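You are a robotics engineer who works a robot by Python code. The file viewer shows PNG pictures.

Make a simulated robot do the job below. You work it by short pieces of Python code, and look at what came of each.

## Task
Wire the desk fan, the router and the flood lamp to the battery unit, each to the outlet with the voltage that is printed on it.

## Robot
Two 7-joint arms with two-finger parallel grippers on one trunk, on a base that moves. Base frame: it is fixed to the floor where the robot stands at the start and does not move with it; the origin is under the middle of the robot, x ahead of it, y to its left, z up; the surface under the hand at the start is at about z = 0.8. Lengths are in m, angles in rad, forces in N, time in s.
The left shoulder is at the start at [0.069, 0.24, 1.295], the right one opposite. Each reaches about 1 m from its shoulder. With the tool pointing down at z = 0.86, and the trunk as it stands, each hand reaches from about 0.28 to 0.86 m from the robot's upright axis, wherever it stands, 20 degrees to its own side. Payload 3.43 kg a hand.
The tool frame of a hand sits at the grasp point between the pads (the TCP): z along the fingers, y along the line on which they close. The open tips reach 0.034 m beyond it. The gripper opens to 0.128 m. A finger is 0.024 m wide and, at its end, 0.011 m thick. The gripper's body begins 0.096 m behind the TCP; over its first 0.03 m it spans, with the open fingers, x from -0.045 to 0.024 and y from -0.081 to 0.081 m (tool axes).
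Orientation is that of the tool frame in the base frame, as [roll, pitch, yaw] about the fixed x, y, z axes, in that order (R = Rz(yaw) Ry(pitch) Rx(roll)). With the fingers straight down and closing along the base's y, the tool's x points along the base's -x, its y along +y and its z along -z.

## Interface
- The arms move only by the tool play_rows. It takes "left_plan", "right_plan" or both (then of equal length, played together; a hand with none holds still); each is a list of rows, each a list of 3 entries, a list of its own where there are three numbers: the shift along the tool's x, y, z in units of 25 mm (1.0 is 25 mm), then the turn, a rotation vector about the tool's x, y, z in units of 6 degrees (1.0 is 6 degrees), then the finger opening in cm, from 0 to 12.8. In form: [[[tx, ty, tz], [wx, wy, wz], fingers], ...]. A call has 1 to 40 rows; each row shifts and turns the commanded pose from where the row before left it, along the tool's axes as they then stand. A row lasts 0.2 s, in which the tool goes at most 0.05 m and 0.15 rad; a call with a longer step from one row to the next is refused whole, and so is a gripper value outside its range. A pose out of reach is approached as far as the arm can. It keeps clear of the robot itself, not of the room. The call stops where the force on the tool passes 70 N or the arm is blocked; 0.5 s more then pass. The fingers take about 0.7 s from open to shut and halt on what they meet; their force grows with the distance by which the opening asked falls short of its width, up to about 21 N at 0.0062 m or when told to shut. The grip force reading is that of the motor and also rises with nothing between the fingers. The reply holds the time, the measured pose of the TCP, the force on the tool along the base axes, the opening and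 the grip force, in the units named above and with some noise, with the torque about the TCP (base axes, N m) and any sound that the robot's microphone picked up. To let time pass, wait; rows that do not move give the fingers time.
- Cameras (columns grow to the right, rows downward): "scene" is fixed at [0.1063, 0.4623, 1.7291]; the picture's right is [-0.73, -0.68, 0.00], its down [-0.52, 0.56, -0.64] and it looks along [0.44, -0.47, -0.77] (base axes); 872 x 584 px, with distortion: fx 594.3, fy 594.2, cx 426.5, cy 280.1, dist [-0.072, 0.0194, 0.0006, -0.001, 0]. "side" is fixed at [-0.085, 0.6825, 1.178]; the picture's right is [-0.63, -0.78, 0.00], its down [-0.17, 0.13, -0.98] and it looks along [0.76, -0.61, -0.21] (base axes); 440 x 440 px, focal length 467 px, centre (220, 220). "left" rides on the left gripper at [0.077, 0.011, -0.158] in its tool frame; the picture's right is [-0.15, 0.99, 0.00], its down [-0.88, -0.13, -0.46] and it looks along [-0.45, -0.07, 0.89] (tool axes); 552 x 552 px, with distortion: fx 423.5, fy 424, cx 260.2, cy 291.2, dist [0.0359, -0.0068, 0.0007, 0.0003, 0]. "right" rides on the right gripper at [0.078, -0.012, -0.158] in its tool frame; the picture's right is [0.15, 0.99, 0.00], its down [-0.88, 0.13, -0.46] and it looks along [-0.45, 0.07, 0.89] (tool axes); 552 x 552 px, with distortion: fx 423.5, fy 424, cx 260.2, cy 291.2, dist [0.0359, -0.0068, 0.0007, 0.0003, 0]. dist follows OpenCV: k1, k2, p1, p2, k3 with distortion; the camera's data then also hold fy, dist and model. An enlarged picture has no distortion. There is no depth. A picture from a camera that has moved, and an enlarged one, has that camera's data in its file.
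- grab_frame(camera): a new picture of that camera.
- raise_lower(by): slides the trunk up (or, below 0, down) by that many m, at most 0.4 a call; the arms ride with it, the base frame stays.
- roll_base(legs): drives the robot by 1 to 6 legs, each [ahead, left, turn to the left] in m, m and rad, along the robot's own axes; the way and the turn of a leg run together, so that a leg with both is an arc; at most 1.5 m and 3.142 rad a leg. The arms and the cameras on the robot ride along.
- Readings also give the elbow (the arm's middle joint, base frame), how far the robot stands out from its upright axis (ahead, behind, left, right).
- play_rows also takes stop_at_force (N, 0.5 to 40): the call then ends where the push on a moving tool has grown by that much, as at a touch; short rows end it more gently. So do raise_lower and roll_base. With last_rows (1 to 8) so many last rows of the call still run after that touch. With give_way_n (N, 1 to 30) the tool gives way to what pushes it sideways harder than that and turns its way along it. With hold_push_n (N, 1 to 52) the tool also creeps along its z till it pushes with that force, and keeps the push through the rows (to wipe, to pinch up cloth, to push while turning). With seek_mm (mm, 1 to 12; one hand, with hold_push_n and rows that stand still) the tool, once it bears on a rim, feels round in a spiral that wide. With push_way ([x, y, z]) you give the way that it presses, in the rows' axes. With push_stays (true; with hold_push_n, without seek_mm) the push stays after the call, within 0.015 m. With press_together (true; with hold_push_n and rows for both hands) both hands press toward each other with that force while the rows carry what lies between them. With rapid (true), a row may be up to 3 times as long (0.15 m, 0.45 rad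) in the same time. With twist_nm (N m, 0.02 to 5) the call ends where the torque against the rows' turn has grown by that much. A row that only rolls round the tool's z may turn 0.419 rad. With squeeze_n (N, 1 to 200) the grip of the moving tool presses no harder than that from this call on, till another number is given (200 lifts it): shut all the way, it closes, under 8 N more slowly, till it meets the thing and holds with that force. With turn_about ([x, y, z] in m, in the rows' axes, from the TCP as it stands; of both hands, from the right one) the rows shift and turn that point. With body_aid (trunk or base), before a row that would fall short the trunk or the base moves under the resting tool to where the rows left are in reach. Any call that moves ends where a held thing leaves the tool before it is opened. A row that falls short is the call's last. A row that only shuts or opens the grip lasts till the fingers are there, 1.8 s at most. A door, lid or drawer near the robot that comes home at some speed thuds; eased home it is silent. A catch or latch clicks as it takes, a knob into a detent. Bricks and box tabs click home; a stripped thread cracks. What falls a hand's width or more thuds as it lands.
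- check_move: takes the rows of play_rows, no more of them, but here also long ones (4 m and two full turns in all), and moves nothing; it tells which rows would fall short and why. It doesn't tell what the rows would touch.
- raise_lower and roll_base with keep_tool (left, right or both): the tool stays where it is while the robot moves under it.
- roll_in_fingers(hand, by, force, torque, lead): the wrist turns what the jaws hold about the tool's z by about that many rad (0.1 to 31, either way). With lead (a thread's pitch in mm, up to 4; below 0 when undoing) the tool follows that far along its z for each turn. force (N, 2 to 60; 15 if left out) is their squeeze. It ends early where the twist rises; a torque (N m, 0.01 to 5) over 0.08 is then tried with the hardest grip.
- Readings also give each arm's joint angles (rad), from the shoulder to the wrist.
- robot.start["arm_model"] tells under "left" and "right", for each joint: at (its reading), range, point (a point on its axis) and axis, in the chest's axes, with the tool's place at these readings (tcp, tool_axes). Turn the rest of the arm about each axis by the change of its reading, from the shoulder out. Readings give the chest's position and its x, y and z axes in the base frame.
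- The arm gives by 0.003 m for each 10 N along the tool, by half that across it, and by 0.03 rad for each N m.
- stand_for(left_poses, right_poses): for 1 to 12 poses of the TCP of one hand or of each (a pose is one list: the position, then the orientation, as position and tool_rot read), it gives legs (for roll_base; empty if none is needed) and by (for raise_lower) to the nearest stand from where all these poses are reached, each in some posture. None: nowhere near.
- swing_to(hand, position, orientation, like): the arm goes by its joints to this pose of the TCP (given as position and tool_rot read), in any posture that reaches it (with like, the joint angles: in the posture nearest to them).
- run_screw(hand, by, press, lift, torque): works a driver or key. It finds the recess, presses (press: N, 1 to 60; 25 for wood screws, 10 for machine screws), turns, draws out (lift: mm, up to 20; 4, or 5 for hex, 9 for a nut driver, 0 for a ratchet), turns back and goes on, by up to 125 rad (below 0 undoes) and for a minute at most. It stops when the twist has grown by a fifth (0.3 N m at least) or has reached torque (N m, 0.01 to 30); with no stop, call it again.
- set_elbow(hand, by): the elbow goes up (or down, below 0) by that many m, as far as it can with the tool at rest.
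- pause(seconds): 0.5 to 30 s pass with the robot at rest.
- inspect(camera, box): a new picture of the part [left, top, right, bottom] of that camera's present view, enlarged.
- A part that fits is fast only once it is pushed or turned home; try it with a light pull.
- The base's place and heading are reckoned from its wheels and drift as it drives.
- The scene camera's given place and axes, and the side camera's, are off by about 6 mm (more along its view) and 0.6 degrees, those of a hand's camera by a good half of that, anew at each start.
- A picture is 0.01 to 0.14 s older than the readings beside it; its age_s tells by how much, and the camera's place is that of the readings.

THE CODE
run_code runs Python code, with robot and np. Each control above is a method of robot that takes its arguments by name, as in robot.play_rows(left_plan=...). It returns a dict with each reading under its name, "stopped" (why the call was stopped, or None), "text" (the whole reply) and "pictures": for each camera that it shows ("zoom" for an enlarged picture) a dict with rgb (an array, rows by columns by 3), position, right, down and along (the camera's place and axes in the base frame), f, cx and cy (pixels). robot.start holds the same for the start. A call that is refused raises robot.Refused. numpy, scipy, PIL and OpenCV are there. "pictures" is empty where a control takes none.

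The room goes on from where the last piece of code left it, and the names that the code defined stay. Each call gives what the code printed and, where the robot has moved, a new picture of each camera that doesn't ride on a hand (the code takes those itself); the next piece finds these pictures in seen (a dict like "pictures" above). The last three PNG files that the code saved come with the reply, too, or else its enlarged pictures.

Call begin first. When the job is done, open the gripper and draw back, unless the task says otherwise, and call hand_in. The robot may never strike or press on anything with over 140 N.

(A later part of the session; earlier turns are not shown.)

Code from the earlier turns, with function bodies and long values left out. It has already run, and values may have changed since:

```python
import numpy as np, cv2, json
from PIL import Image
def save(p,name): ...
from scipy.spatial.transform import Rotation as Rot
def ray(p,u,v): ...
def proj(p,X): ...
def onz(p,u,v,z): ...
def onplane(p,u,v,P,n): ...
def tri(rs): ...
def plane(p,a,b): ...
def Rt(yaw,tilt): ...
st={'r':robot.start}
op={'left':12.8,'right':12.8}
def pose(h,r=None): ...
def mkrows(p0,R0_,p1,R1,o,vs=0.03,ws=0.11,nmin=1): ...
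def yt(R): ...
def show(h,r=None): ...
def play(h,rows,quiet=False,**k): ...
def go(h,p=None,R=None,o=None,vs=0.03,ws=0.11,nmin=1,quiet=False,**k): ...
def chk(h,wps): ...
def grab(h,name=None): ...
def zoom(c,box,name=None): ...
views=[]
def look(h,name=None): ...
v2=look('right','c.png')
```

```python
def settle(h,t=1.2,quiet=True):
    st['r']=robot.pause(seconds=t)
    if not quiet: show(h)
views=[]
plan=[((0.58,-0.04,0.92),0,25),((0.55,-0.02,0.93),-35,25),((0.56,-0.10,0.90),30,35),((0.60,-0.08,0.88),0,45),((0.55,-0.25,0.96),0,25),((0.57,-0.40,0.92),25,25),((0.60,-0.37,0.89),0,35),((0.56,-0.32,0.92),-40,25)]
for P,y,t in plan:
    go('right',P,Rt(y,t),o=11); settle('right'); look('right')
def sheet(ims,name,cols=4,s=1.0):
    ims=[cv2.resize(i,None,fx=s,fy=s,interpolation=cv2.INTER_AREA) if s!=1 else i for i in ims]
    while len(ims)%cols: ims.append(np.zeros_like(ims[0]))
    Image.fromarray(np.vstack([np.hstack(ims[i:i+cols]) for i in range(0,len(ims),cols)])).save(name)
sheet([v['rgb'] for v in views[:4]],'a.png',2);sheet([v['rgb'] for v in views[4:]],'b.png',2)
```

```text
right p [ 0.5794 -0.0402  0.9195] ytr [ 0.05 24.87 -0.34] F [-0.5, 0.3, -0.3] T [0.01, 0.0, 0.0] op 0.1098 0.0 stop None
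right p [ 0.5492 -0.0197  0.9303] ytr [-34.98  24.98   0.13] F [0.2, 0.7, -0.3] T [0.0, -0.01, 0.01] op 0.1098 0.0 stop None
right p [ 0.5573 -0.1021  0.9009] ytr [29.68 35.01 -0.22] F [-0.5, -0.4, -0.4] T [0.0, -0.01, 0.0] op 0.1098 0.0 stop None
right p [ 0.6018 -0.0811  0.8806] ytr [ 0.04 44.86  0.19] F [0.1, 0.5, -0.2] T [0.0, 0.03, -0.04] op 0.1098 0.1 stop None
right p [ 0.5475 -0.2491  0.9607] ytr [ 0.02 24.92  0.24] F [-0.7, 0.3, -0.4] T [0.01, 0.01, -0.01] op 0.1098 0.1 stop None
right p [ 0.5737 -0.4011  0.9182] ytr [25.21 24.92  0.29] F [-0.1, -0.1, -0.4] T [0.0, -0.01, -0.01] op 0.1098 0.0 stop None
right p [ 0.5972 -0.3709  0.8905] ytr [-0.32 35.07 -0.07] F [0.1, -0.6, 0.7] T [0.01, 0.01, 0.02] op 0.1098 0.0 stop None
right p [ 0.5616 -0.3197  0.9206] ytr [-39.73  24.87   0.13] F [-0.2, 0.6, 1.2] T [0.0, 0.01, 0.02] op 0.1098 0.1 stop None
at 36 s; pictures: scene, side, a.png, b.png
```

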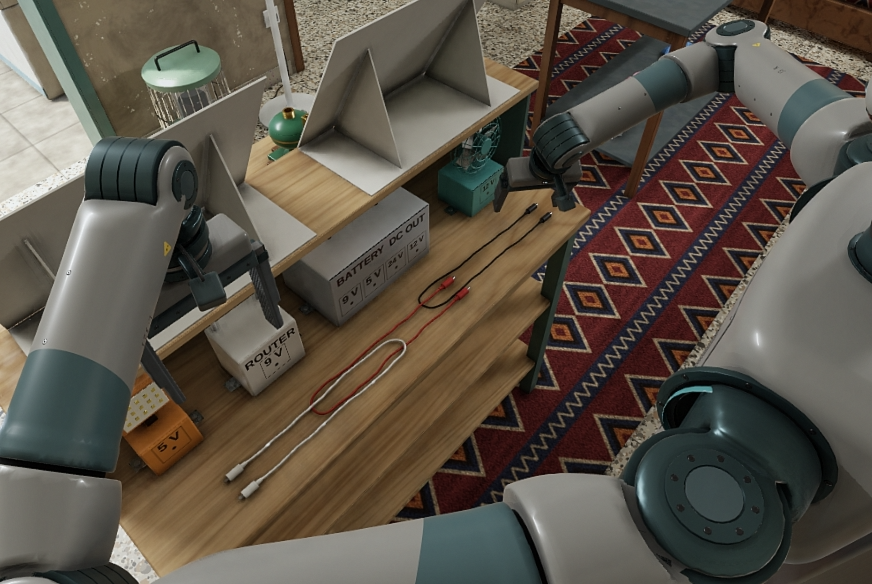

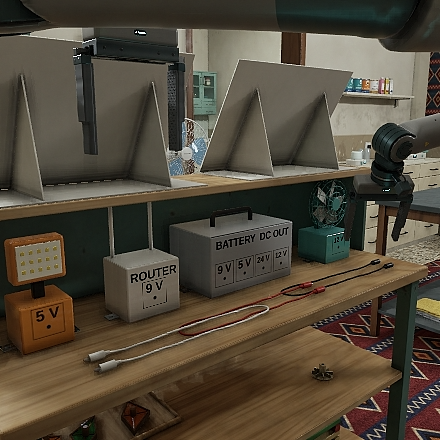

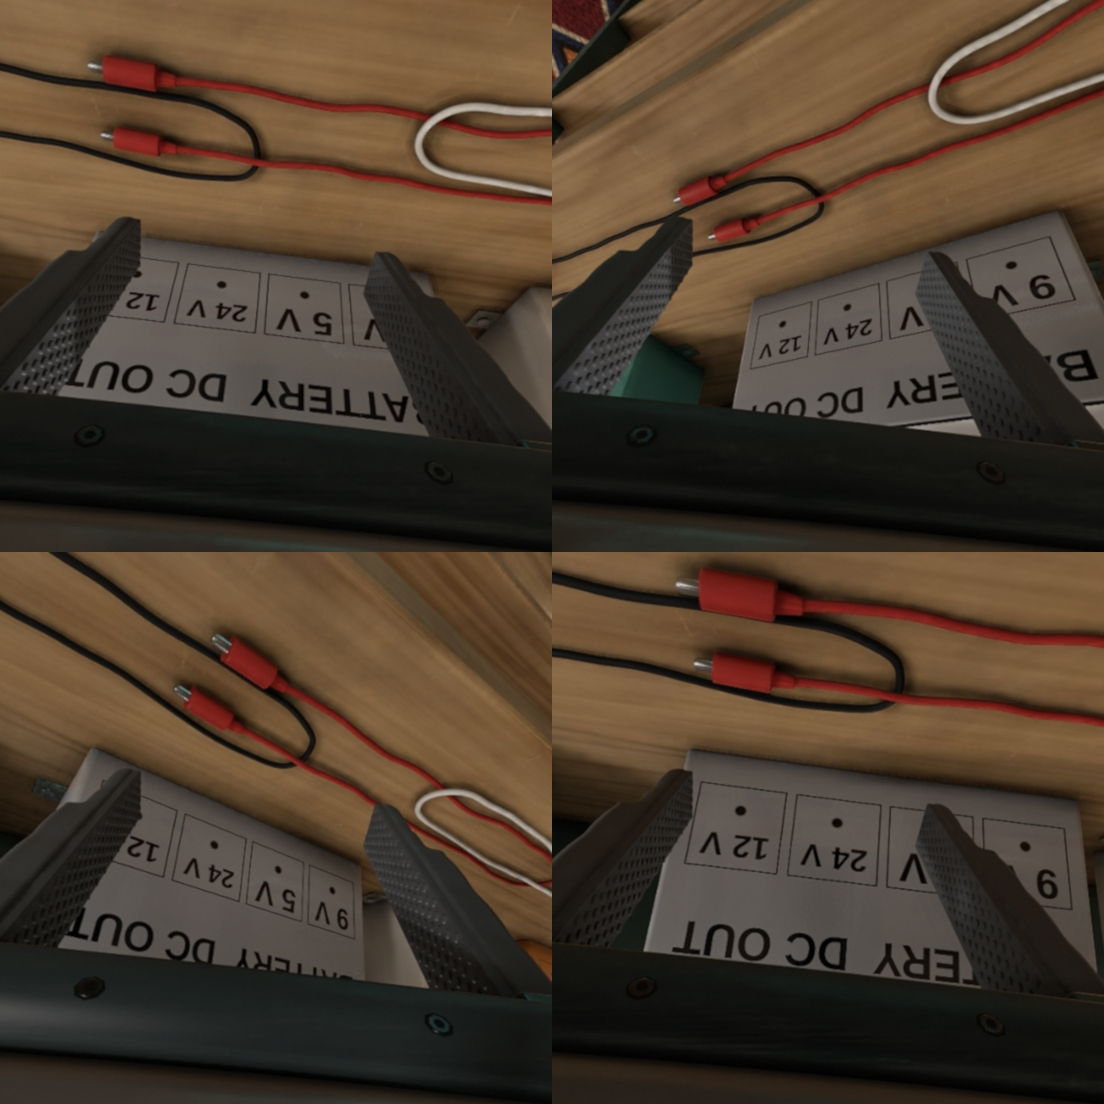

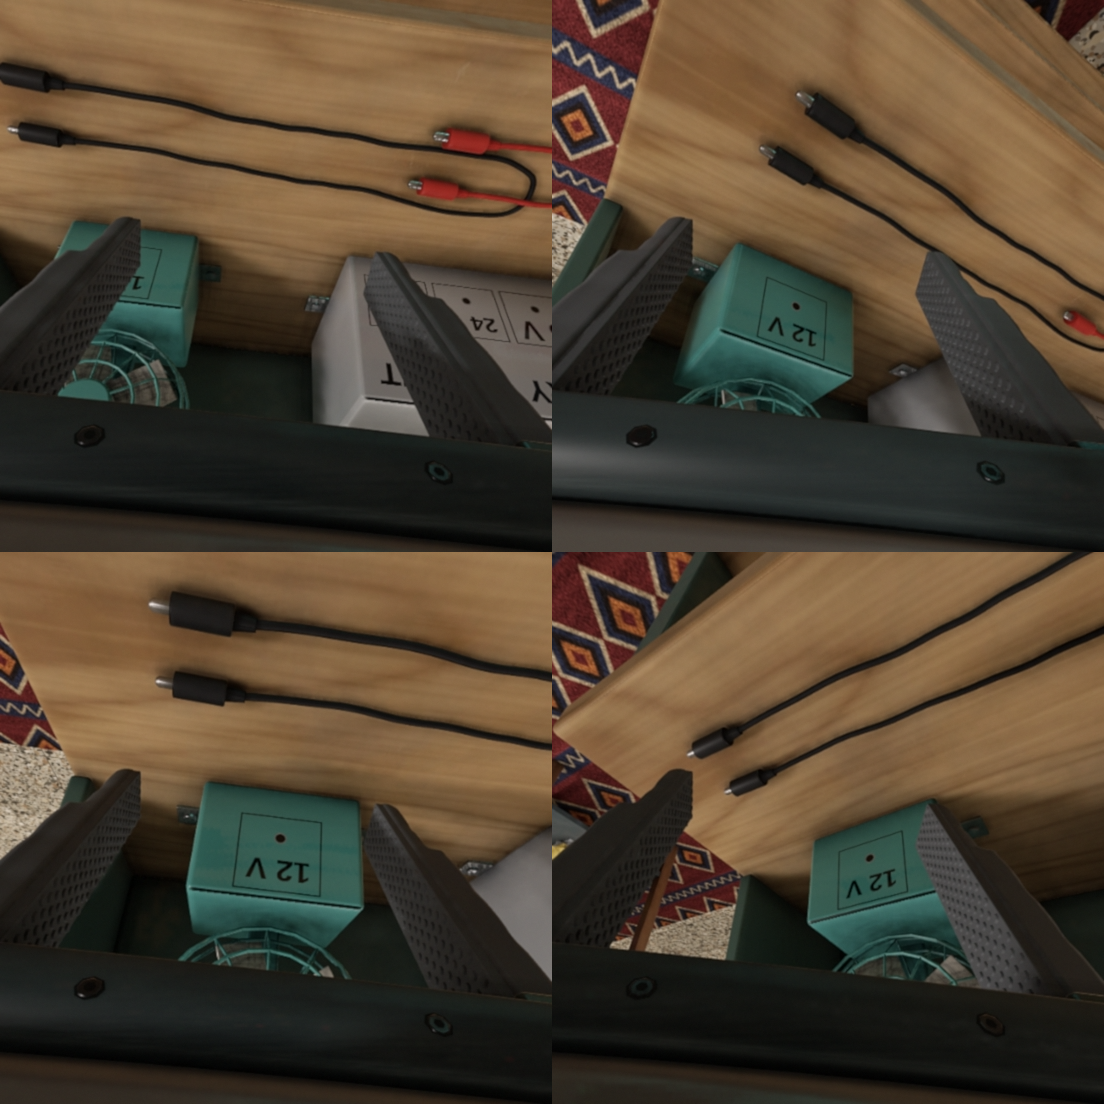

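```python
from scipy.optimize import least_squares
def dot(p,u,v,r=8):
    g=p['rgb'].astype(float)[...,1]
    for it in range(3):
        u0,v0=int(round(u)),int(round(v)); w=g[v0-r:v0+r+1,u0-r:u0+r+1]
        bg=np.median(np.r_[w[0],w[-1],w[:,0],w[:,-1]]); lo=w.min()
        m=np.clip((bg-w)/(bg-lo)-0.25,0,0.5)
        yy,xx=np.mgrid[-r:r+1,-r:r+1]
        u,v=u0+(m*xx).sum()/m.sum(),v0+(m*yy).sum()/m.sum()
    return np.array([u,v])
def body(p,u,v,col,k=11):
    im=p['rgb'].astype(float)
    if col=='red': m=(im[...,0]>2.1*im[...,1])&(im[...,0]>45)
    elif col=='blk': m=(im.max(2)<62)&(im[...,0]<im[...,2]*1.45+3)
    else: m=(im[...,2]>0.74*im[...,0])&(im.min(2)>70)
    m=cv2.morphologyEx(m.astype(np.uint8),cv2.MORPH_CLOSE,np.ones((3,3),np.uint8))
    m=cv2.morphologyEx(m,cv2.MORPH_OPEN,cv2.getStructuringElement(cv2.MORPH_ELLIPSE,(k,k)))
    n,lab,stt,c=cv2.connectedComponentsWithStats(m); i=lab[int(v),int(u)]
    return c[i],lab==i
obs=[]
O={0:{'24':(221,285),'5':(304,295)},1:{'12':(230,324),'24':(295,307),'9':(459,265)},2:{'24':(214,293),'5':(277,318),'9':(332,339)},3:{'12':(188,258),'24':(285,271),'9':(473,295)},4:{'24':(466,301),'5':(535,309)},5:{'fan':(244,306)},6:{'fan':(280,286)},7:{'fan':(318,306)}}
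for i,d in O.items():
    for n,uv in d.items(): obs.append((views[i],n,dot(views[i],*uv),1.0))
O2={0:{'rB':(130,73),'rA':(137,142)},1:{'rB':(143,190),'rA':(178,232)},2:{'rB':(251,110),'rA':(210,156)},3:{'rB':(185,43),'rA':(190,122)},4:{'rB':(467,141),'rA':(438,188),'kA':(40,134)},5:{'kB':(279,117),'kA':(239,165)},6:{'kB':(202,61),'kA':(199,137)},7:{'kB':(159,192),'kA':(195,231)}}
for i,d in O2.items():
    for n,uv in d.items():
        c,m=body(views[i],*uv,'red' if n[0]=='r' else 'blk',k=15 if i not in(1,7,4) else 13); print(i,n,uv,c); obs.append((views[i],n,np.array(uv,float),0.4))
cal={'left':np.zeros(6),'right':np.zeros(6)}
def fix(p,c=None):
    c=cal[p['h']] if c is None else c
    C=np.column_stack([p['right'],p['down'],p['along']]); q=dict(p)
    q['position']=p['position']+C@c[:3]; C2=C@Rot.from_rotvec(c[3:]).as_matrix()
    q['right'],q['down'],q['along']=C2.T; return q
def ba(obs,h,extra=None):
    names=sorted({o[1] for o in obs})
    X0=np.array([tri([ray(o[0],*o[2]) for o in obs if o[1]==n])[0] for n in names])
    def res(x):
        c=x[:6];X=x[6:].reshape(-1,3)
        r=[(proj(fix(o[0],c),X[names.index(o[1])])-o[2])*o[3] for o in obs]
        e=extra(c) if extra else []
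        return np.r_[np.concatenate(r),c[:3]/0.003*0.5,c[3:]/0.006*0.5,e]
    s=least_squares(res,np.r_[np.zeros(6),X0.ravel()],x_scale=0.001)
    print('cal',s.x[:3]*1000,np.degrees(s.x[3:6]),'rms',np.sqrt(np.mean(s.fun[:2*len(obs)]**2)))
    print('sd',np.sqrt(np.diag(np.linalg.inv(s.jac.T@s.jac)))[:9]*0.5*1000)
    print(np.round(s.fun[:2*len(obs)].reshape(-1,2).T,1))
    W=dict(zip(names,s.x[6:].reshape(-1,3)))
    for n,x0 in zip(names,X0): print(n,W[n],x0)
    return s.x[:6],W
cal['right'],W=ba(obs,'right')
```

```text
0 rB (130, 73) [136.0387  74.054 ]
0 rA (137, 142) [139.1287 141.4056]
1 rB (143, 190) [148.8723 189.8115]
1 rA (178, 232) [180.6574 229.4844]
2 rB (251, 110) [252.6587 113.3306]
2 rA (210, 156) [210.5014 158.1061]
3 rB (185, 43) [194.1099  43.9794]
3 rA (190, 122) [196.1442 121.8974]
4 rB (467, 141) [470.1441 141.6399]
4 rA (438, 188) [440.3997 188.8869]
4 kA (40, 134) [ 39.8896 134.4194]
5 kB (279, 117) [279.787  117.7081]
5 kA (239, 165) [240.0495 166.3379]
6 kB (202, 61) [208.      63.7376]
6 kA (199, 137) [199.7048 136.7816]
7 kB (159, 192) [163.1896 189.85  ]
7 kA (195, 231) [196.4506 230.3793]
cal [ 0.7639 -3.3387  2.1282] [ 0.2748 -0.0032  0.343 ] rms 0.38667214461375154
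sd [0.7549 1.4148 0.7642 2.4461 1.9411 1.5022 1.0478 0.5099 1.1782]
[[-0.1  0.   0.3  0.4 -0.   0.1  0.2 -0.2 -0.3 -0.1  0.2 -0.2 -0.2  0.   0.2 -0.1 -0.2 -0.2  0.9  0.4 -0.  -0.3 -0.1 -0.1 -0.1  0.   0.4 -0.   0.
   0.1 -0.1 -0.  -0.3]
 [-0.3 -0.1 -0.6 -0.1 -0.1 -0.3  0.2 -0.1  0.3  0.7  0.1 -0.2 -0.1  0.8 -1.3  0.8 -1.1 -0.7  0.6 -0.5  0.3  0.5  0.1  0.  -0.1  0.5  0.3 -0.   0.4
  -0.1 -0.7  0.2  0.4]]
12 [ 0.6796 -0.121   0.8348] [ 0.6809 -0.1219  0.84  ]
24 [ 0.6798 -0.0611  0.8348] [ 0.6803 -0.0615  0.8402]
5 [ 0.6788 -0.0011  0.8354] [ 0.6791 -0.0015  0.8406]
9 [0.6793 0.0597 0.8344] [0.6785 0.059  0.8396]
fan [ 0.6842 -0.3513  0.8348] [ 0.684  -0.3516  0.8405]
kA [ 0.5996 -0.4082  0.8026] [ 0.6005 -0.4087  0.8083]
kB [ 0.5598 -0.406   0.8024] [ 0.5603 -0.4068  0.8084]
rA [ 0.5947 -0.1197  0.8041] [ 0.5954 -0.1206  0.8095]
rB [ 0.5547 -0.1192  0.804 ] [ 0.5553 -0.1203  0.8093]
at 36 s; pictures: none, as the robot has not moved
```

```python
def overlay(p,pts,box,name=None,s=5,lines=[]):
    l,t,r,b=[int(v) for v in box]
    im=p['rgb'][t:b,l:r]; im=cv2.resize(im,None,fx=s,fy=s,interpolation=cv2.INTER_CUBIC)
    im=(255*(im/255.)**0.7).astype(np.uint8)
    f=lambda uv:(int(round((uv[0]-l+0.5)*s)),int(round((uv[1]-t+0.5)*s)))
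    for a_,b_,c in lines: cv2.line(im,f(a_),f(b_),c,1)
    for uv,c in pts: cv2.circle(im,f(uv),3,c,-1)
    if name: Image.fromarray(im).save(name)
    return im
go('right',(0.585,-0.385,0.90),Rt(-90,25),o=3.2);settle('right',quiet=False)
v=look('right','b.png')
w=st['r']['right_opening']/2
pts=[]
for q,c in((v,(255,0,0)),(fix(v),(0,255,0))):
    for sx in(-1,1):
        for sy in(-1,1):
            pts.append((proj(q,v['tcp']+v['R']@np.array([sx*0.012,sy*w,0.034])),c))
    for n in('kA','kB'): pts.append((proj(q,W[n]),c))
overlay(v,pts,(170,130,370,310),'a.png');print(pts); print(st['r']['right_elbow'],st['r']['right_joint angles'])
```

```text
right p [ 0.5845 -0.3854  0.9001] ytr [-90.17  25.15  -0.39] F [-0.7, 0.7, 0.3] T [0.01, -0.01, -0.01] op 0.0318 0.1 stop None
right p [ 0.5846 -0.3854  0.9004] ytr [-90.04  25.21  -0.24] F [0.4, -0.4, 0.1] T [0.01, -0.02, 0.0] op 0.0318 0.0 stop None
[(array([223.1717, 276.199 ]), (255, 0, 0)), (array([286.0764, 284.4542]), (255, 0, 0)), (array([228.4441, 230.5707]), (255, 0, 0)), (array([294.6876, 239.7345]), (255, 0, 0)), (array([289.0292, 188.5156]), (255, 0, 0)), (array([223.4812, 175.5439]), (255, 0, 0)), (array([221.2283, 285.0914]), (0, 255, 0)), (array([284.8323, 292.9835]), (0, 255, 0)), (array([226.1999, 239.3456]), (0, 255, 0)), (array([293.175 , 248.1275]), (0, 255, 0)), (array([287.3964, 195.2564]), (0, 255, 0)), (array([221.2898, 182.6837]), (0, 255, 0))]
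[0.3662, -0.5284, 1.1917] [1.241, 0.813, -1.585, 1.717, -2.089, 1.717, -0.627]
at 39 s; pictures: scene, side, b.png, a.png
```

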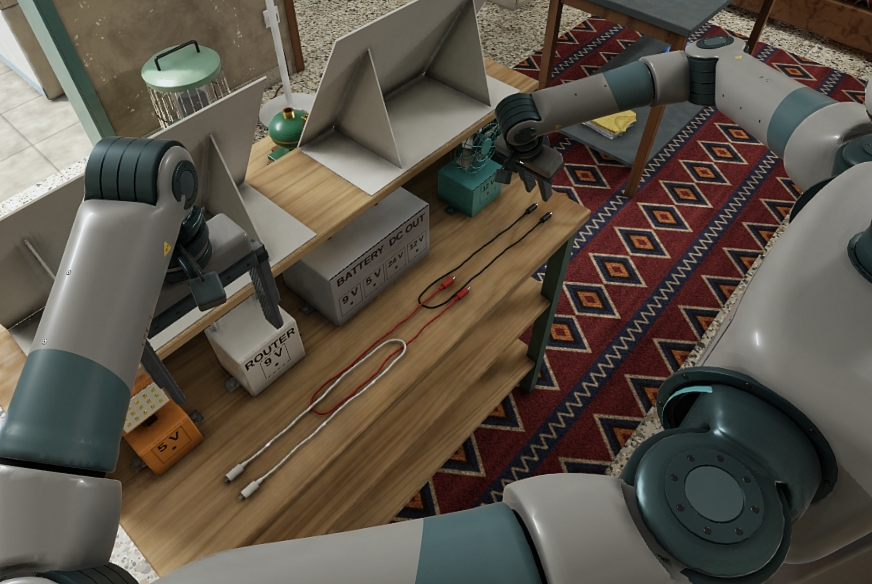

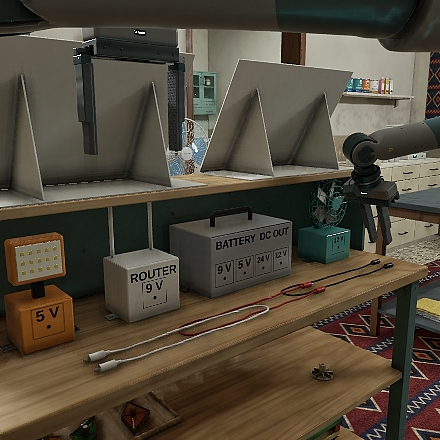

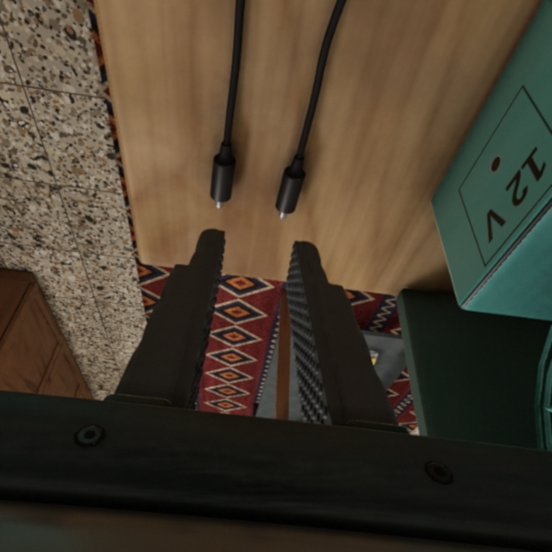

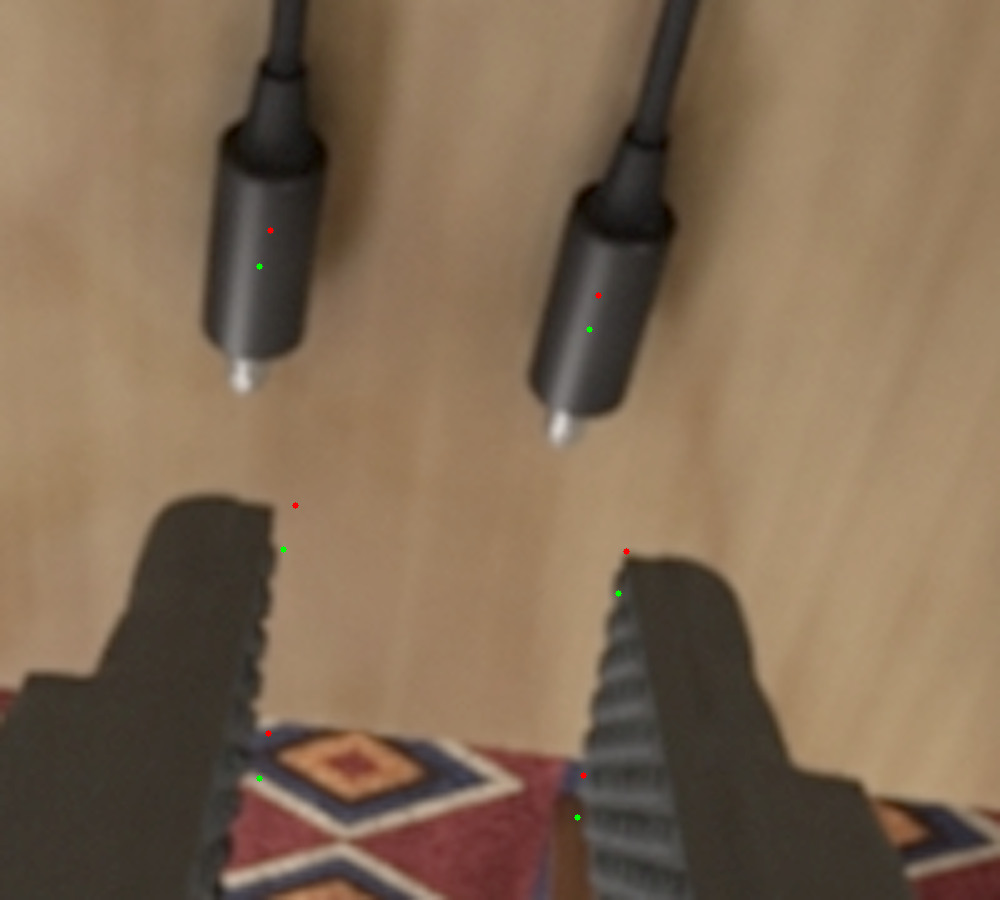

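```python
vk=v
obs+= [(vk,'kB',np.array([222.7,178.1]),0.4),(vk,'kA',np.array([290.1,189.9]),0.4)]
def ex(c):
    q=fix(vk,c); m=proj(q,vk['tcp']+vk['R']@np.array([0.012,0,0.034])); return (m-np.array([259.4,236.0]))*0.5
cal['right'],W=ba(obs,'right',ex)
print(ex(cal['right'])*2)
q=fix(views[6]); 
im=overlay(views[6],[],(140,20,280,170),'a.png',s=6)
zz=W['kA'][2]
print([onz(fix(vk),*uv,zz) for uv in [(281.5,218.5),(294.6,172.5),(218,208),(224.5,159.5)]])
```

```text
cal [0.3981 0.5684 1.6294] [0.5026 0.0873 0.3783] rms 0.47046823066216115
sd [0.5186 0.7072 0.6464 2.0588 1.704  1.4757 1.0421 0.4372 0.7085]
[[-0.3  0.2  0.3  0.6  0.  -0.3 -0.3 -0.4 -0.3 -0.1 -0.1  0.2 -0.  -0.   0.2 -0.2 -0.3 -0.2  0.9  0.4 -0.3 -0.5  0.1  0.  -0.1  0.1  0.6 -0.2 -0.2
   0.5  0.2  0.4  0.2 -0.  -0.2]
 [-0.6 -0.3 -0.6 -0.3 -0.8 -0.1  0.4  0.4  0.3  0.7  0.3 -0.2 -0.1  0.9 -1.2  0.6 -1.4 -0.9  0.5 -0.6  0.3  0.5  0.3  0.1 -0.1  0.4  0.3 -0.1  0.3
  -0.2 -0.9 -0.1  0.1  0.8  0.9]]
12 [ 0.6799 -0.1206  0.8377] [ 0.6809 -0.1219  0.84  ]
24 [ 0.6801 -0.0608  0.8377] [ 0.6803 -0.0615  0.8402]
5 [ 0.6794 -0.0006  0.8381] [ 0.6791 -0.0015  0.8406]
9 [0.679  0.0596 0.8377] [0.6785 0.059  0.8396]
fan [ 0.6839 -0.351   0.8382] [ 0.684  -0.3516  0.8405]
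kA [ 0.601  -0.4076  0.8045] [ 0.6008 -0.4084  0.8073]
kB [ 0.5608 -0.4054  0.8048] [ 0.5604 -0.4063  0.8073]
rA [ 0.5953 -0.1193  0.8071] [ 0.5954 -0.1206  0.8095]
rB [ 0.5554 -0.1188  0.807 ] [ 0.5553 -0.1203  0.8093]
[0.4874 1.3077]
[array([ 0.5997, -0.4288,  0.8045]), array([ 0.6013, -0.3935,  0.8045]), array([ 0.5591, -0.4274,  0.8045]), array([ 0.5611, -0.3916,  0.8045])]
at 39 s; pictures: a.png
```

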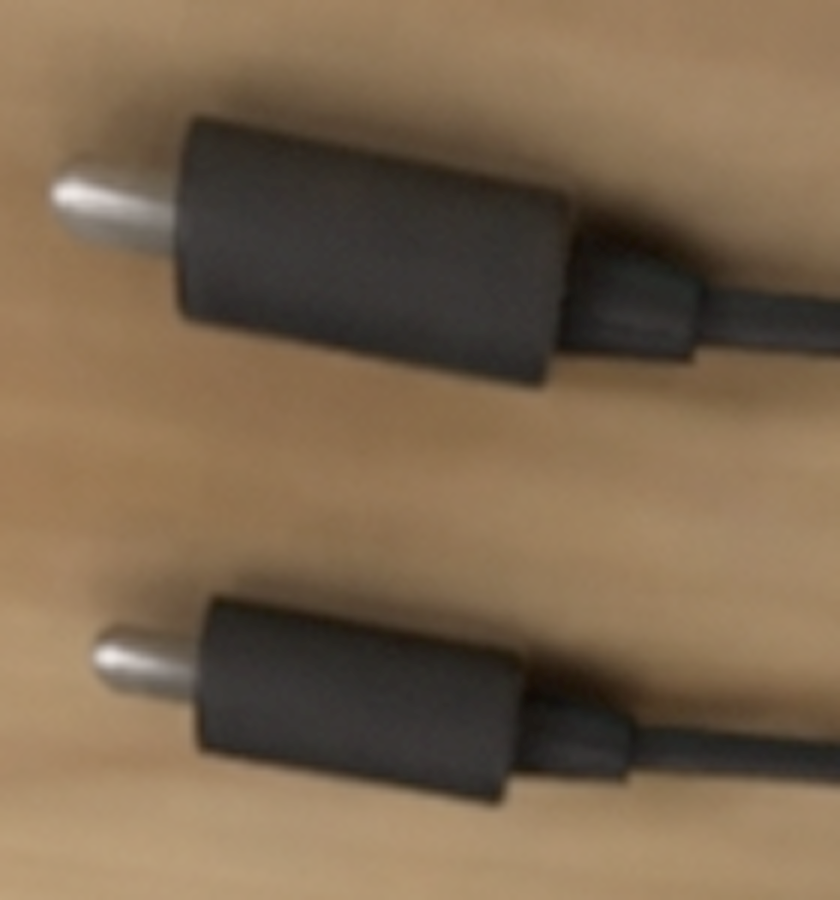

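```python
def projN(p,X):
    X=X-p['position']; zc=X@p['along']; x=X@p['right']/zc; y=X@p['down']/zc
    if 'dist' in p and p['dist'] is not None:
        k1,k2,p1,p2,k3=p['dist']; r2=x*x+y*y; s=1+k1*r2+k2*r2*r2+k3*r2**3
        x,y=x*s+2*p1*x*y+p2*(r2+2*x*x), y*s+p1*(r2+2*y*y)+2*p2*x*y
    return p['f']*x+p['cx'],p.get('fy',p['f'])*y+p['cy']
def top(p,x0,x1,y0,y1,z,res=0.0002,name=None,grid=0.01,marks=[]):
    xs=np.arange(x1,x0,-res);ys=np.arange(y1,y0,-res);Y,X=np.meshgrid(ys,xs)
    u,v=projN(p,np.stack([X,Y,np.full_like(X,z)],-1))
    im=cv2.remap(p['rgb'],u.astype(np.float32),v.astype(np.float32),cv2.INTER_CUBIC)
    im=(255*(im/255.)**0.75).astype(np.uint8); g=im.copy()
    for x in np.arange(np.ceil(x0/grid-1e-6)*grid,x1,grid):
        r=int(round((x1-x)/res));cv2.line(g,(0,r),(im.shape[1],r),(0,255,255),1);cv2.putText(im,'%d'%round(x*1000),(2,r-2),0,0.4,(255,255,0),1)
    for y in np.arange(np.ceil(y0/grid-1e-6)*grid,y1,grid):
        c=int(round((y1-y)/res));cv2.line(g,(c,0),(c,im.shape[0]),(0,255,255),1);cv2.putText(im,'%d'%round(y*1000),(c+1,12),0,0.4,(255,255,0),1)
    im=cv2.addWeighted(im,0.75,g,0.25,0)
    for m in marks: cv2.circle(im,(int((y1-m[1])/res),int((x1-m[0])/res)),3,(0,255,0),-1)
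    if name: Image.fromarray(im).save(name)
    return im
top(fix(views[0]),0.53,0.63,-0.17,0.0,0.807,name='a.png');top(fix(views[0]),0.53,0.63,-0.17,0.0,0.802,name='b.png');top(fix(views[6]),0.54,0.63,-0.45,-0.33,0.8047,name='c.png');
```

```text
at 39 s; pictures: a.png, b.png, c.png
```

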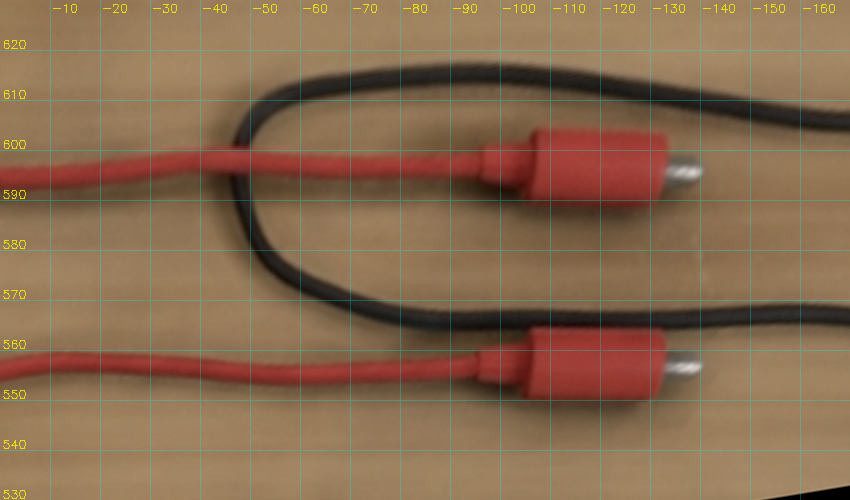

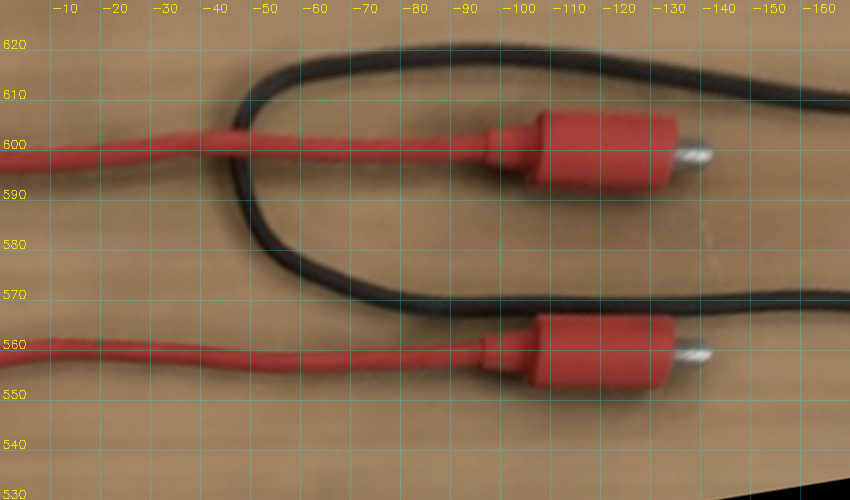

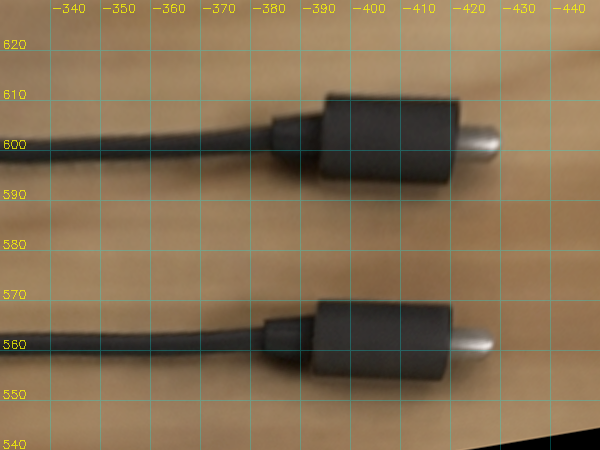

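```python
def goto(h,p,R=None,o=None,tol=0.0006,n=3,**k):
    p=np.array(p,float); R=pose(h)[1] if R is None else R
    go(h,p,R,o,quiet=True,**k)
    for i in range(n+1):
        if st['r']['stopped']: break
        settle(h,0.8)
        P,Q=pose(h)
        if i==n or (np.linalg.norm(P-p)<tol and np.linalg.norm(Rot.from_matrix(Q.T@R).as_rotvec())<0.008): break
        go(h,p,R,o,quiet=True,nmin=2,**k)
    show(h)
def plugpts(c,yaw,pitch=0):
    f=np.array([np.cos(np.radians(yaw))*np.cos(np.radians(pitch)),np.sin(np.radians(yaw))*np.cos(np.radians(pitch)),np.sin(np.radians(pitch))]);s=np.array([-np.sin(np.radians(yaw)),np.cos(np.radians(yaw)),0]);u=np.cross(f,s)
    L=[]
    for a_,r_ in((-0.013,0.006),(0.013,0.006),(0.019,0.0025)):
        ring=[c+a_*f+r_*(np.cos(t)*s+np.sin(t)*u) for t in np.linspace(0,2*np.pi,25)]
        L+=list(zip(ring[:-1],ring[1:]))
    L+=[(c+0.013*f+k*0.006*s,c-0.013*f+k*0.006*s) for k in(-1,1)]+[(c+0.019*f,c+0.021*f)]
    return L
def showplug(v,c,yaw,name,pitch=0,half=60,extra=[]):
    q=fix(v);m=proj(q,c);m=np.clip(m,half,551-half)
    box=(m[0]-half,m[1]-half,m[0]+half,m[1]+half)
    a_=overlay(v,[],box,s=5); b_=overlay(v,[(proj(q,e),(255,255,0)) for e in extra],box,s=5,lines=[(proj(q,x),proj(q,y),(0,255,0)) for x,y in plugpts(c,yaw,pitch)])
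    Image.fromarray(np.hstack([a_,b_])).save(name); print('box',[int(k) for k in box])
go('right',(0.585,-0.105,0.90),Rt(-90.5,22),o=1.7)
goto('right',(0.592,-0.105,0.875),Rt(-90.5,22),stop_at_force=8)
v=look('right','a.png'); cA=np.array([0.596,-0.1195,0.806]); showplug(v,cA,-91,'b.png')
zoom('scene',[360,150,540,320],'c.png');
```

```text
right p [ 0.587  -0.1065  0.8995] ytr [-90.68  22.06   0.14] F [0.1, 0.6, 0.3] T [-0.04, 0.01, 0.0] op 0.0172 0.1 stop None
right p [ 0.5917 -0.105   0.8748] ytr [-90.6   22.    -0.24] F [0.7, 0.1, -0.2] T [0.02, 0.02, 0.01] op 0.0172 0.0 stop None
box [209, 153, 329, 273]
at 47 s; pictures: scene, side, a.png, b.png, c.png
```

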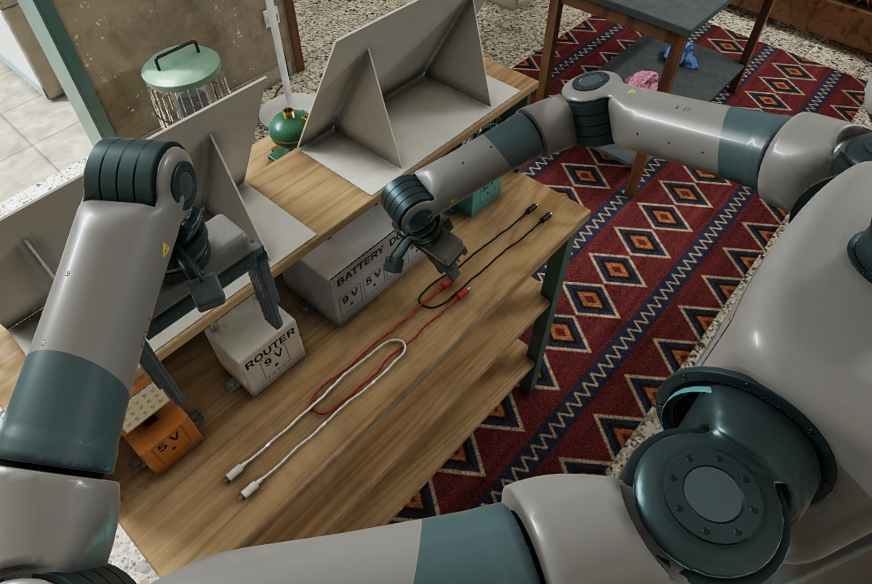

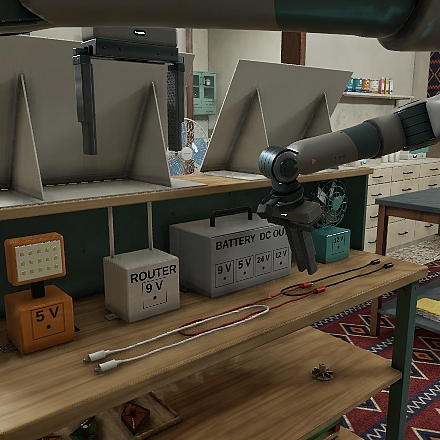

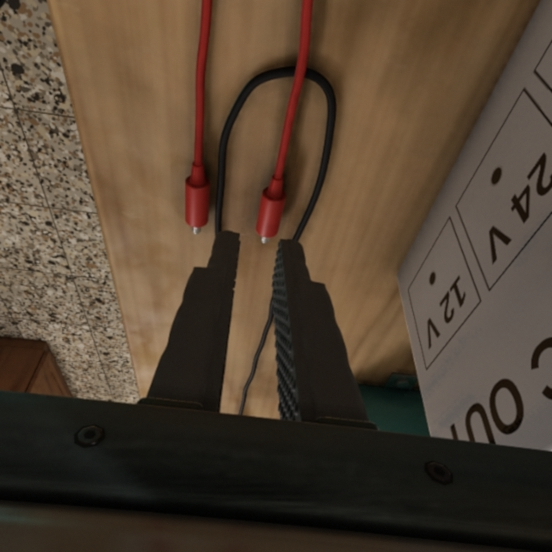

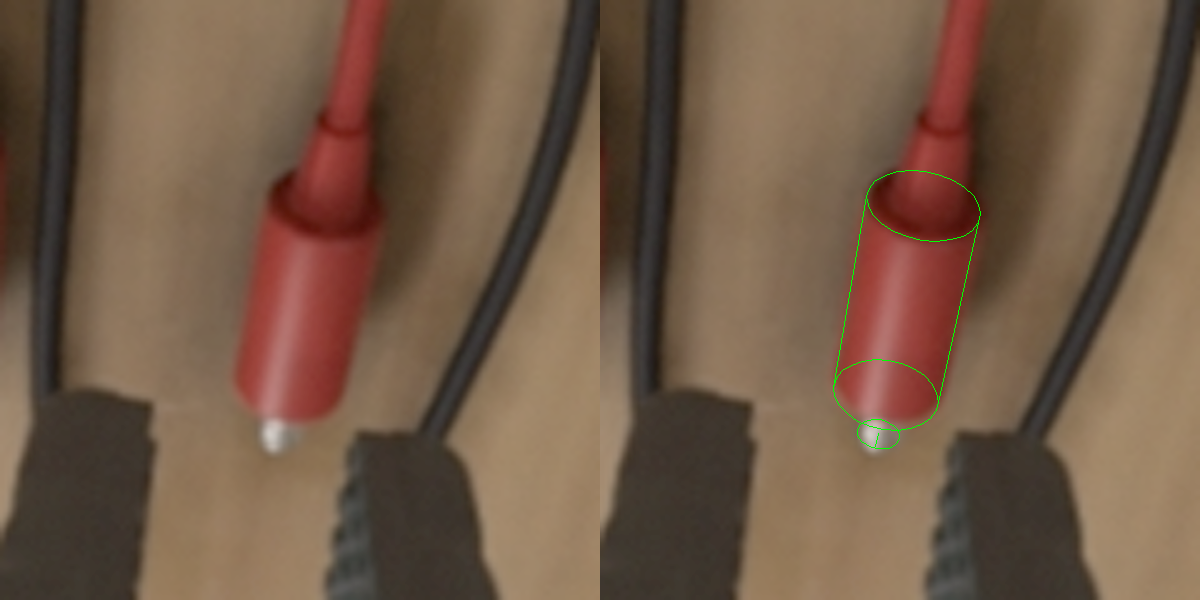

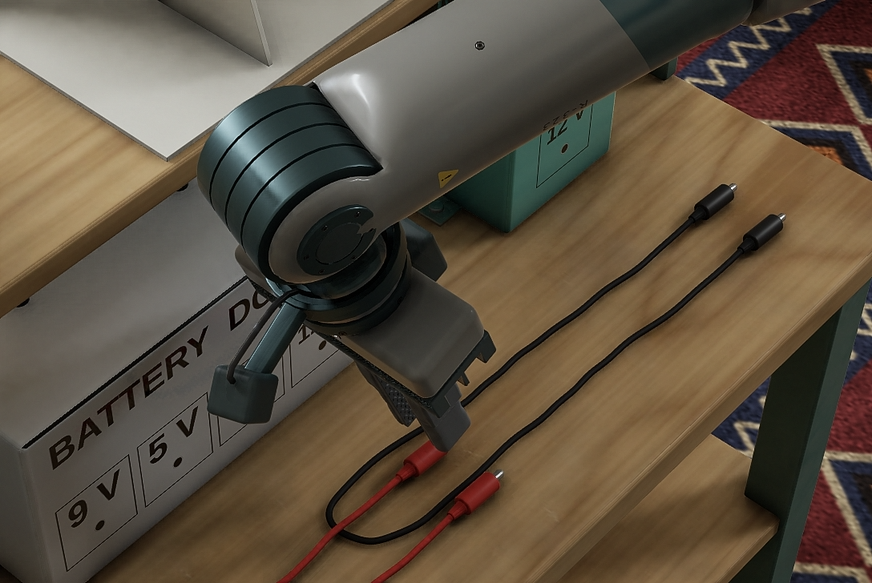

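```python
goto('right',(0.5957,-0.1047,0.853),Rt(-90.5,22),stop_at_force=6)
v=look('right'); showplug(v,cA,-91,'a.png')
go('right',(0.5957,-0.1047,0.830),Rt(-90.5,22),vs=0.0015,stop_at_force=3); print(st['r']['text'][:300])
settle('right',1,False)
v=look('right'); showplug(v,cA,-91,'b.png');zoom('side',[240,170,380,310],'c.png');
```

```text
right p [ 0.5948 -0.105   0.853 ] ytr [-90.6   22.35  -0.08] F [0.1, 0.2, -1.2] T [0.04, 0.0, 0.01] op 0.0172 0.1 stop None
box [200, 177, 320, 297]
right p [ 0.5955 -0.1023  0.8354] ytr [-90.69  22.4   -0.03] F [-0.7, 0.5, 0.3] T [-0.02, 0.02, 0.02] op 0.0172 0.0 stop stopped in row 15 (right hand): the force on the tool changed by as much as was asked; the commanded pose now lies on the row's line, as far along as the tool got
time_s: 57.6
left_position: [0.5359, 0.3482, 1.1699]
left_tool_rot: [-3.141, 0.001, -3.139]
left_ft_force: [-0.1, 0.0, -0.8]
left_ft_torque: [0.01, 0.01, 0.01]
left_opening: 0.128
left_grasp_force: 0.0
left_joint angles: [1.539, 1.009, -1.22, 1.934, -1.468, 1.88, -2.204]
left_elbow: [0.3235, 0.5853,
right p [ 0.5956 -0.1023  0.8354] ytr [-90.55  22.4    0.03] F [0.3, -0.5, -0.3] T [0.02, 0.0, -0.01] op 0.0172 0.0 stop None
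box [196, 200, 316, 320]
at 59 s; pictures: scene, side, a.png, b.png, c.png
```

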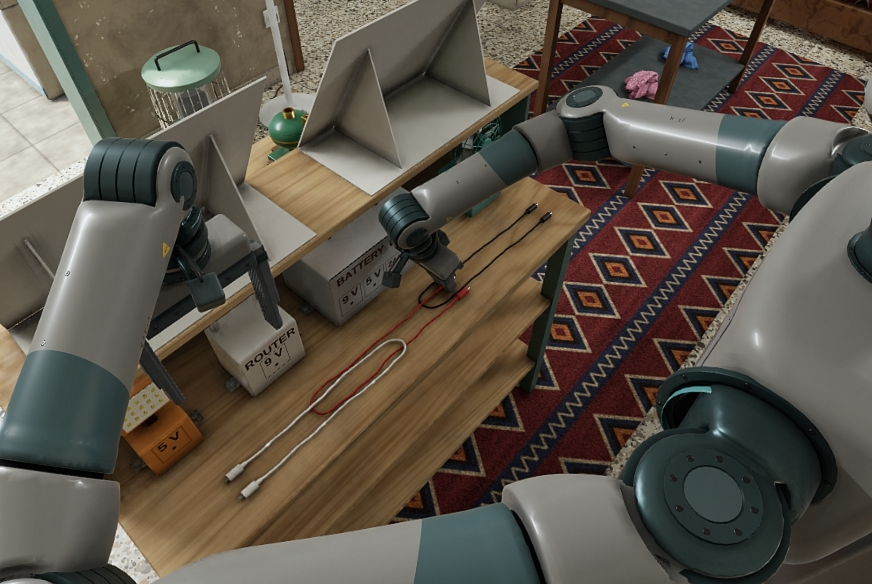

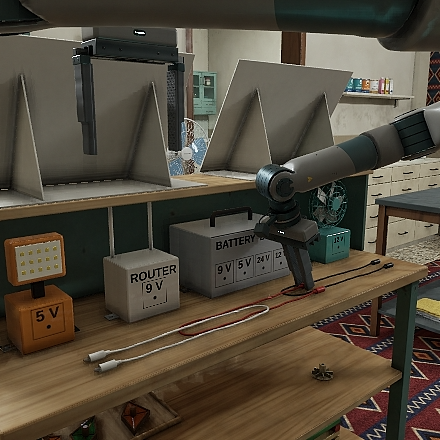

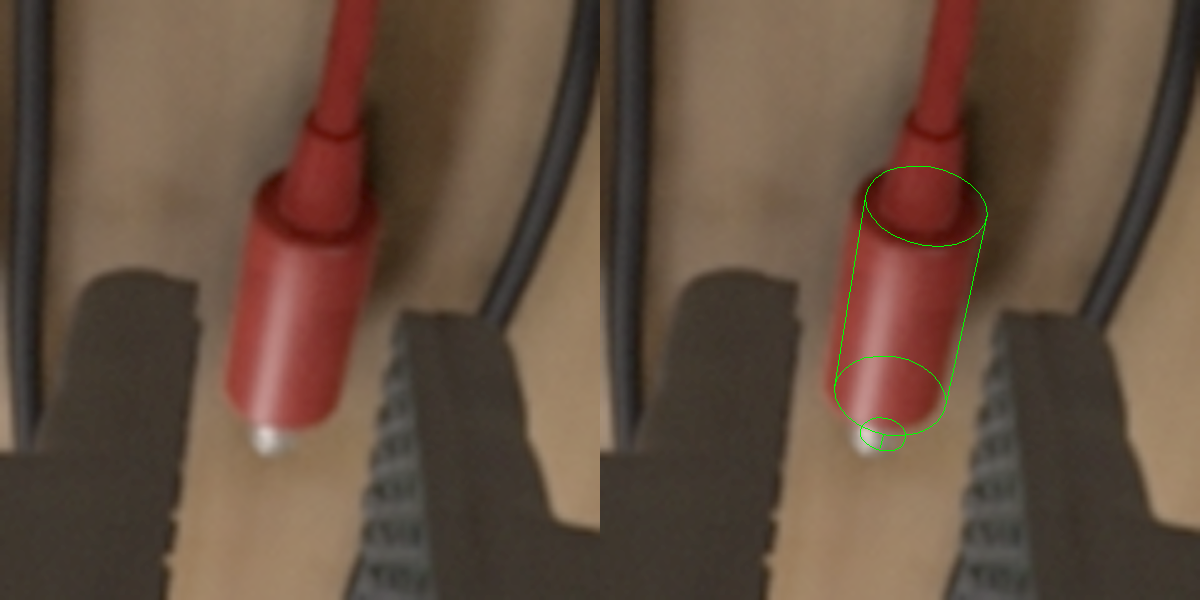

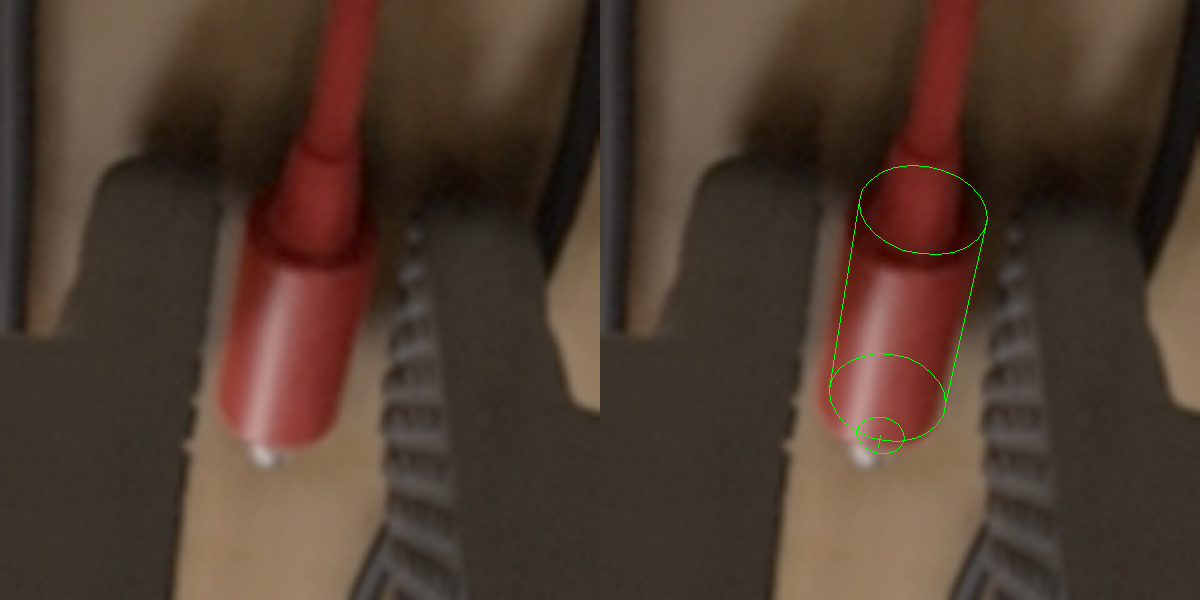

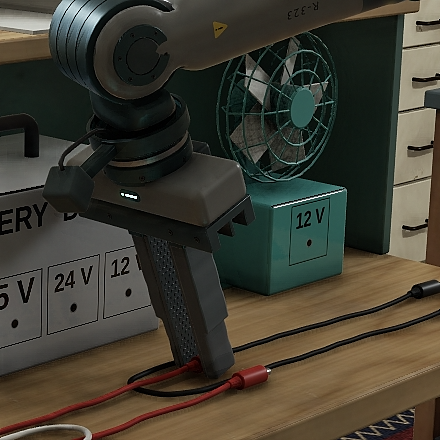

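```python
go('right',(0.5953,-0.1043,0.8357),Rt(-90.5,22),nmin=2);settle('right',0.6,False)
play('right',[[[0,0,0],[0,0,0],0.0]]);settle('right',0.6,False)
v=look('right'); showplug(v,cA,-91,'a.png')
P,R=pose('right'); go('right',P+[0,0.004,0.03],vs=0.008);settle('right',0.8,False)
v=look('right','c.png'); P2,R2=pose('right'); showplug(v,P2+R2@R.T@(cA-P),-91,'b.png')
```

```text
right p [ 0.5962 -0.1062  0.8356] ytr [-90.6   21.83   0.19] F [0.8, 0.9, -0.1] T [0.02, 0.03, -0.02] op 0.0172 0.0 stop None
right p [ 0.5962 -0.1065  0.8356] ytr [-90.6   21.83   0.19] F [0.2, 0.5, 0.6] T [0.06, 0.02, -0.01] op 0.0172 0.1 stop None
right p [ 0.5957 -0.1058  0.8359] ytr [-90.6   21.72   0.19] F [-0.1, -0.8, 0.5] T [0.0, -0.03, 0.02] op 0.0119 20.9 stop None
right p [ 0.5957 -0.1057  0.8361] ytr [-90.6   21.72   0.19] F [0.1, 0.3, -0.9] T [-0.01, -0.02, 0.01] op 0.0119 20.7 stop None
box [196, 198, 316, 318]
right p [ 0.5977 -0.1014  0.8658] ytr [-90.6   21.72   0.19] F [0.7, 0.6, 0.1] T [0.01, -0.03, -0.04] op 0.0119 20.8 stop None
right p [ 0.5978 -0.1013  0.866 ] ytr [-90.6   21.72   0.19] F [-0.1, 0.4, 0.5] T [0.01, 0.0, -0.01] op 0.0119 21.2 stop None
box [200, 201, 320, 321]
at 63 s; pictures: scene, side, a.png, c.png, b.png
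```

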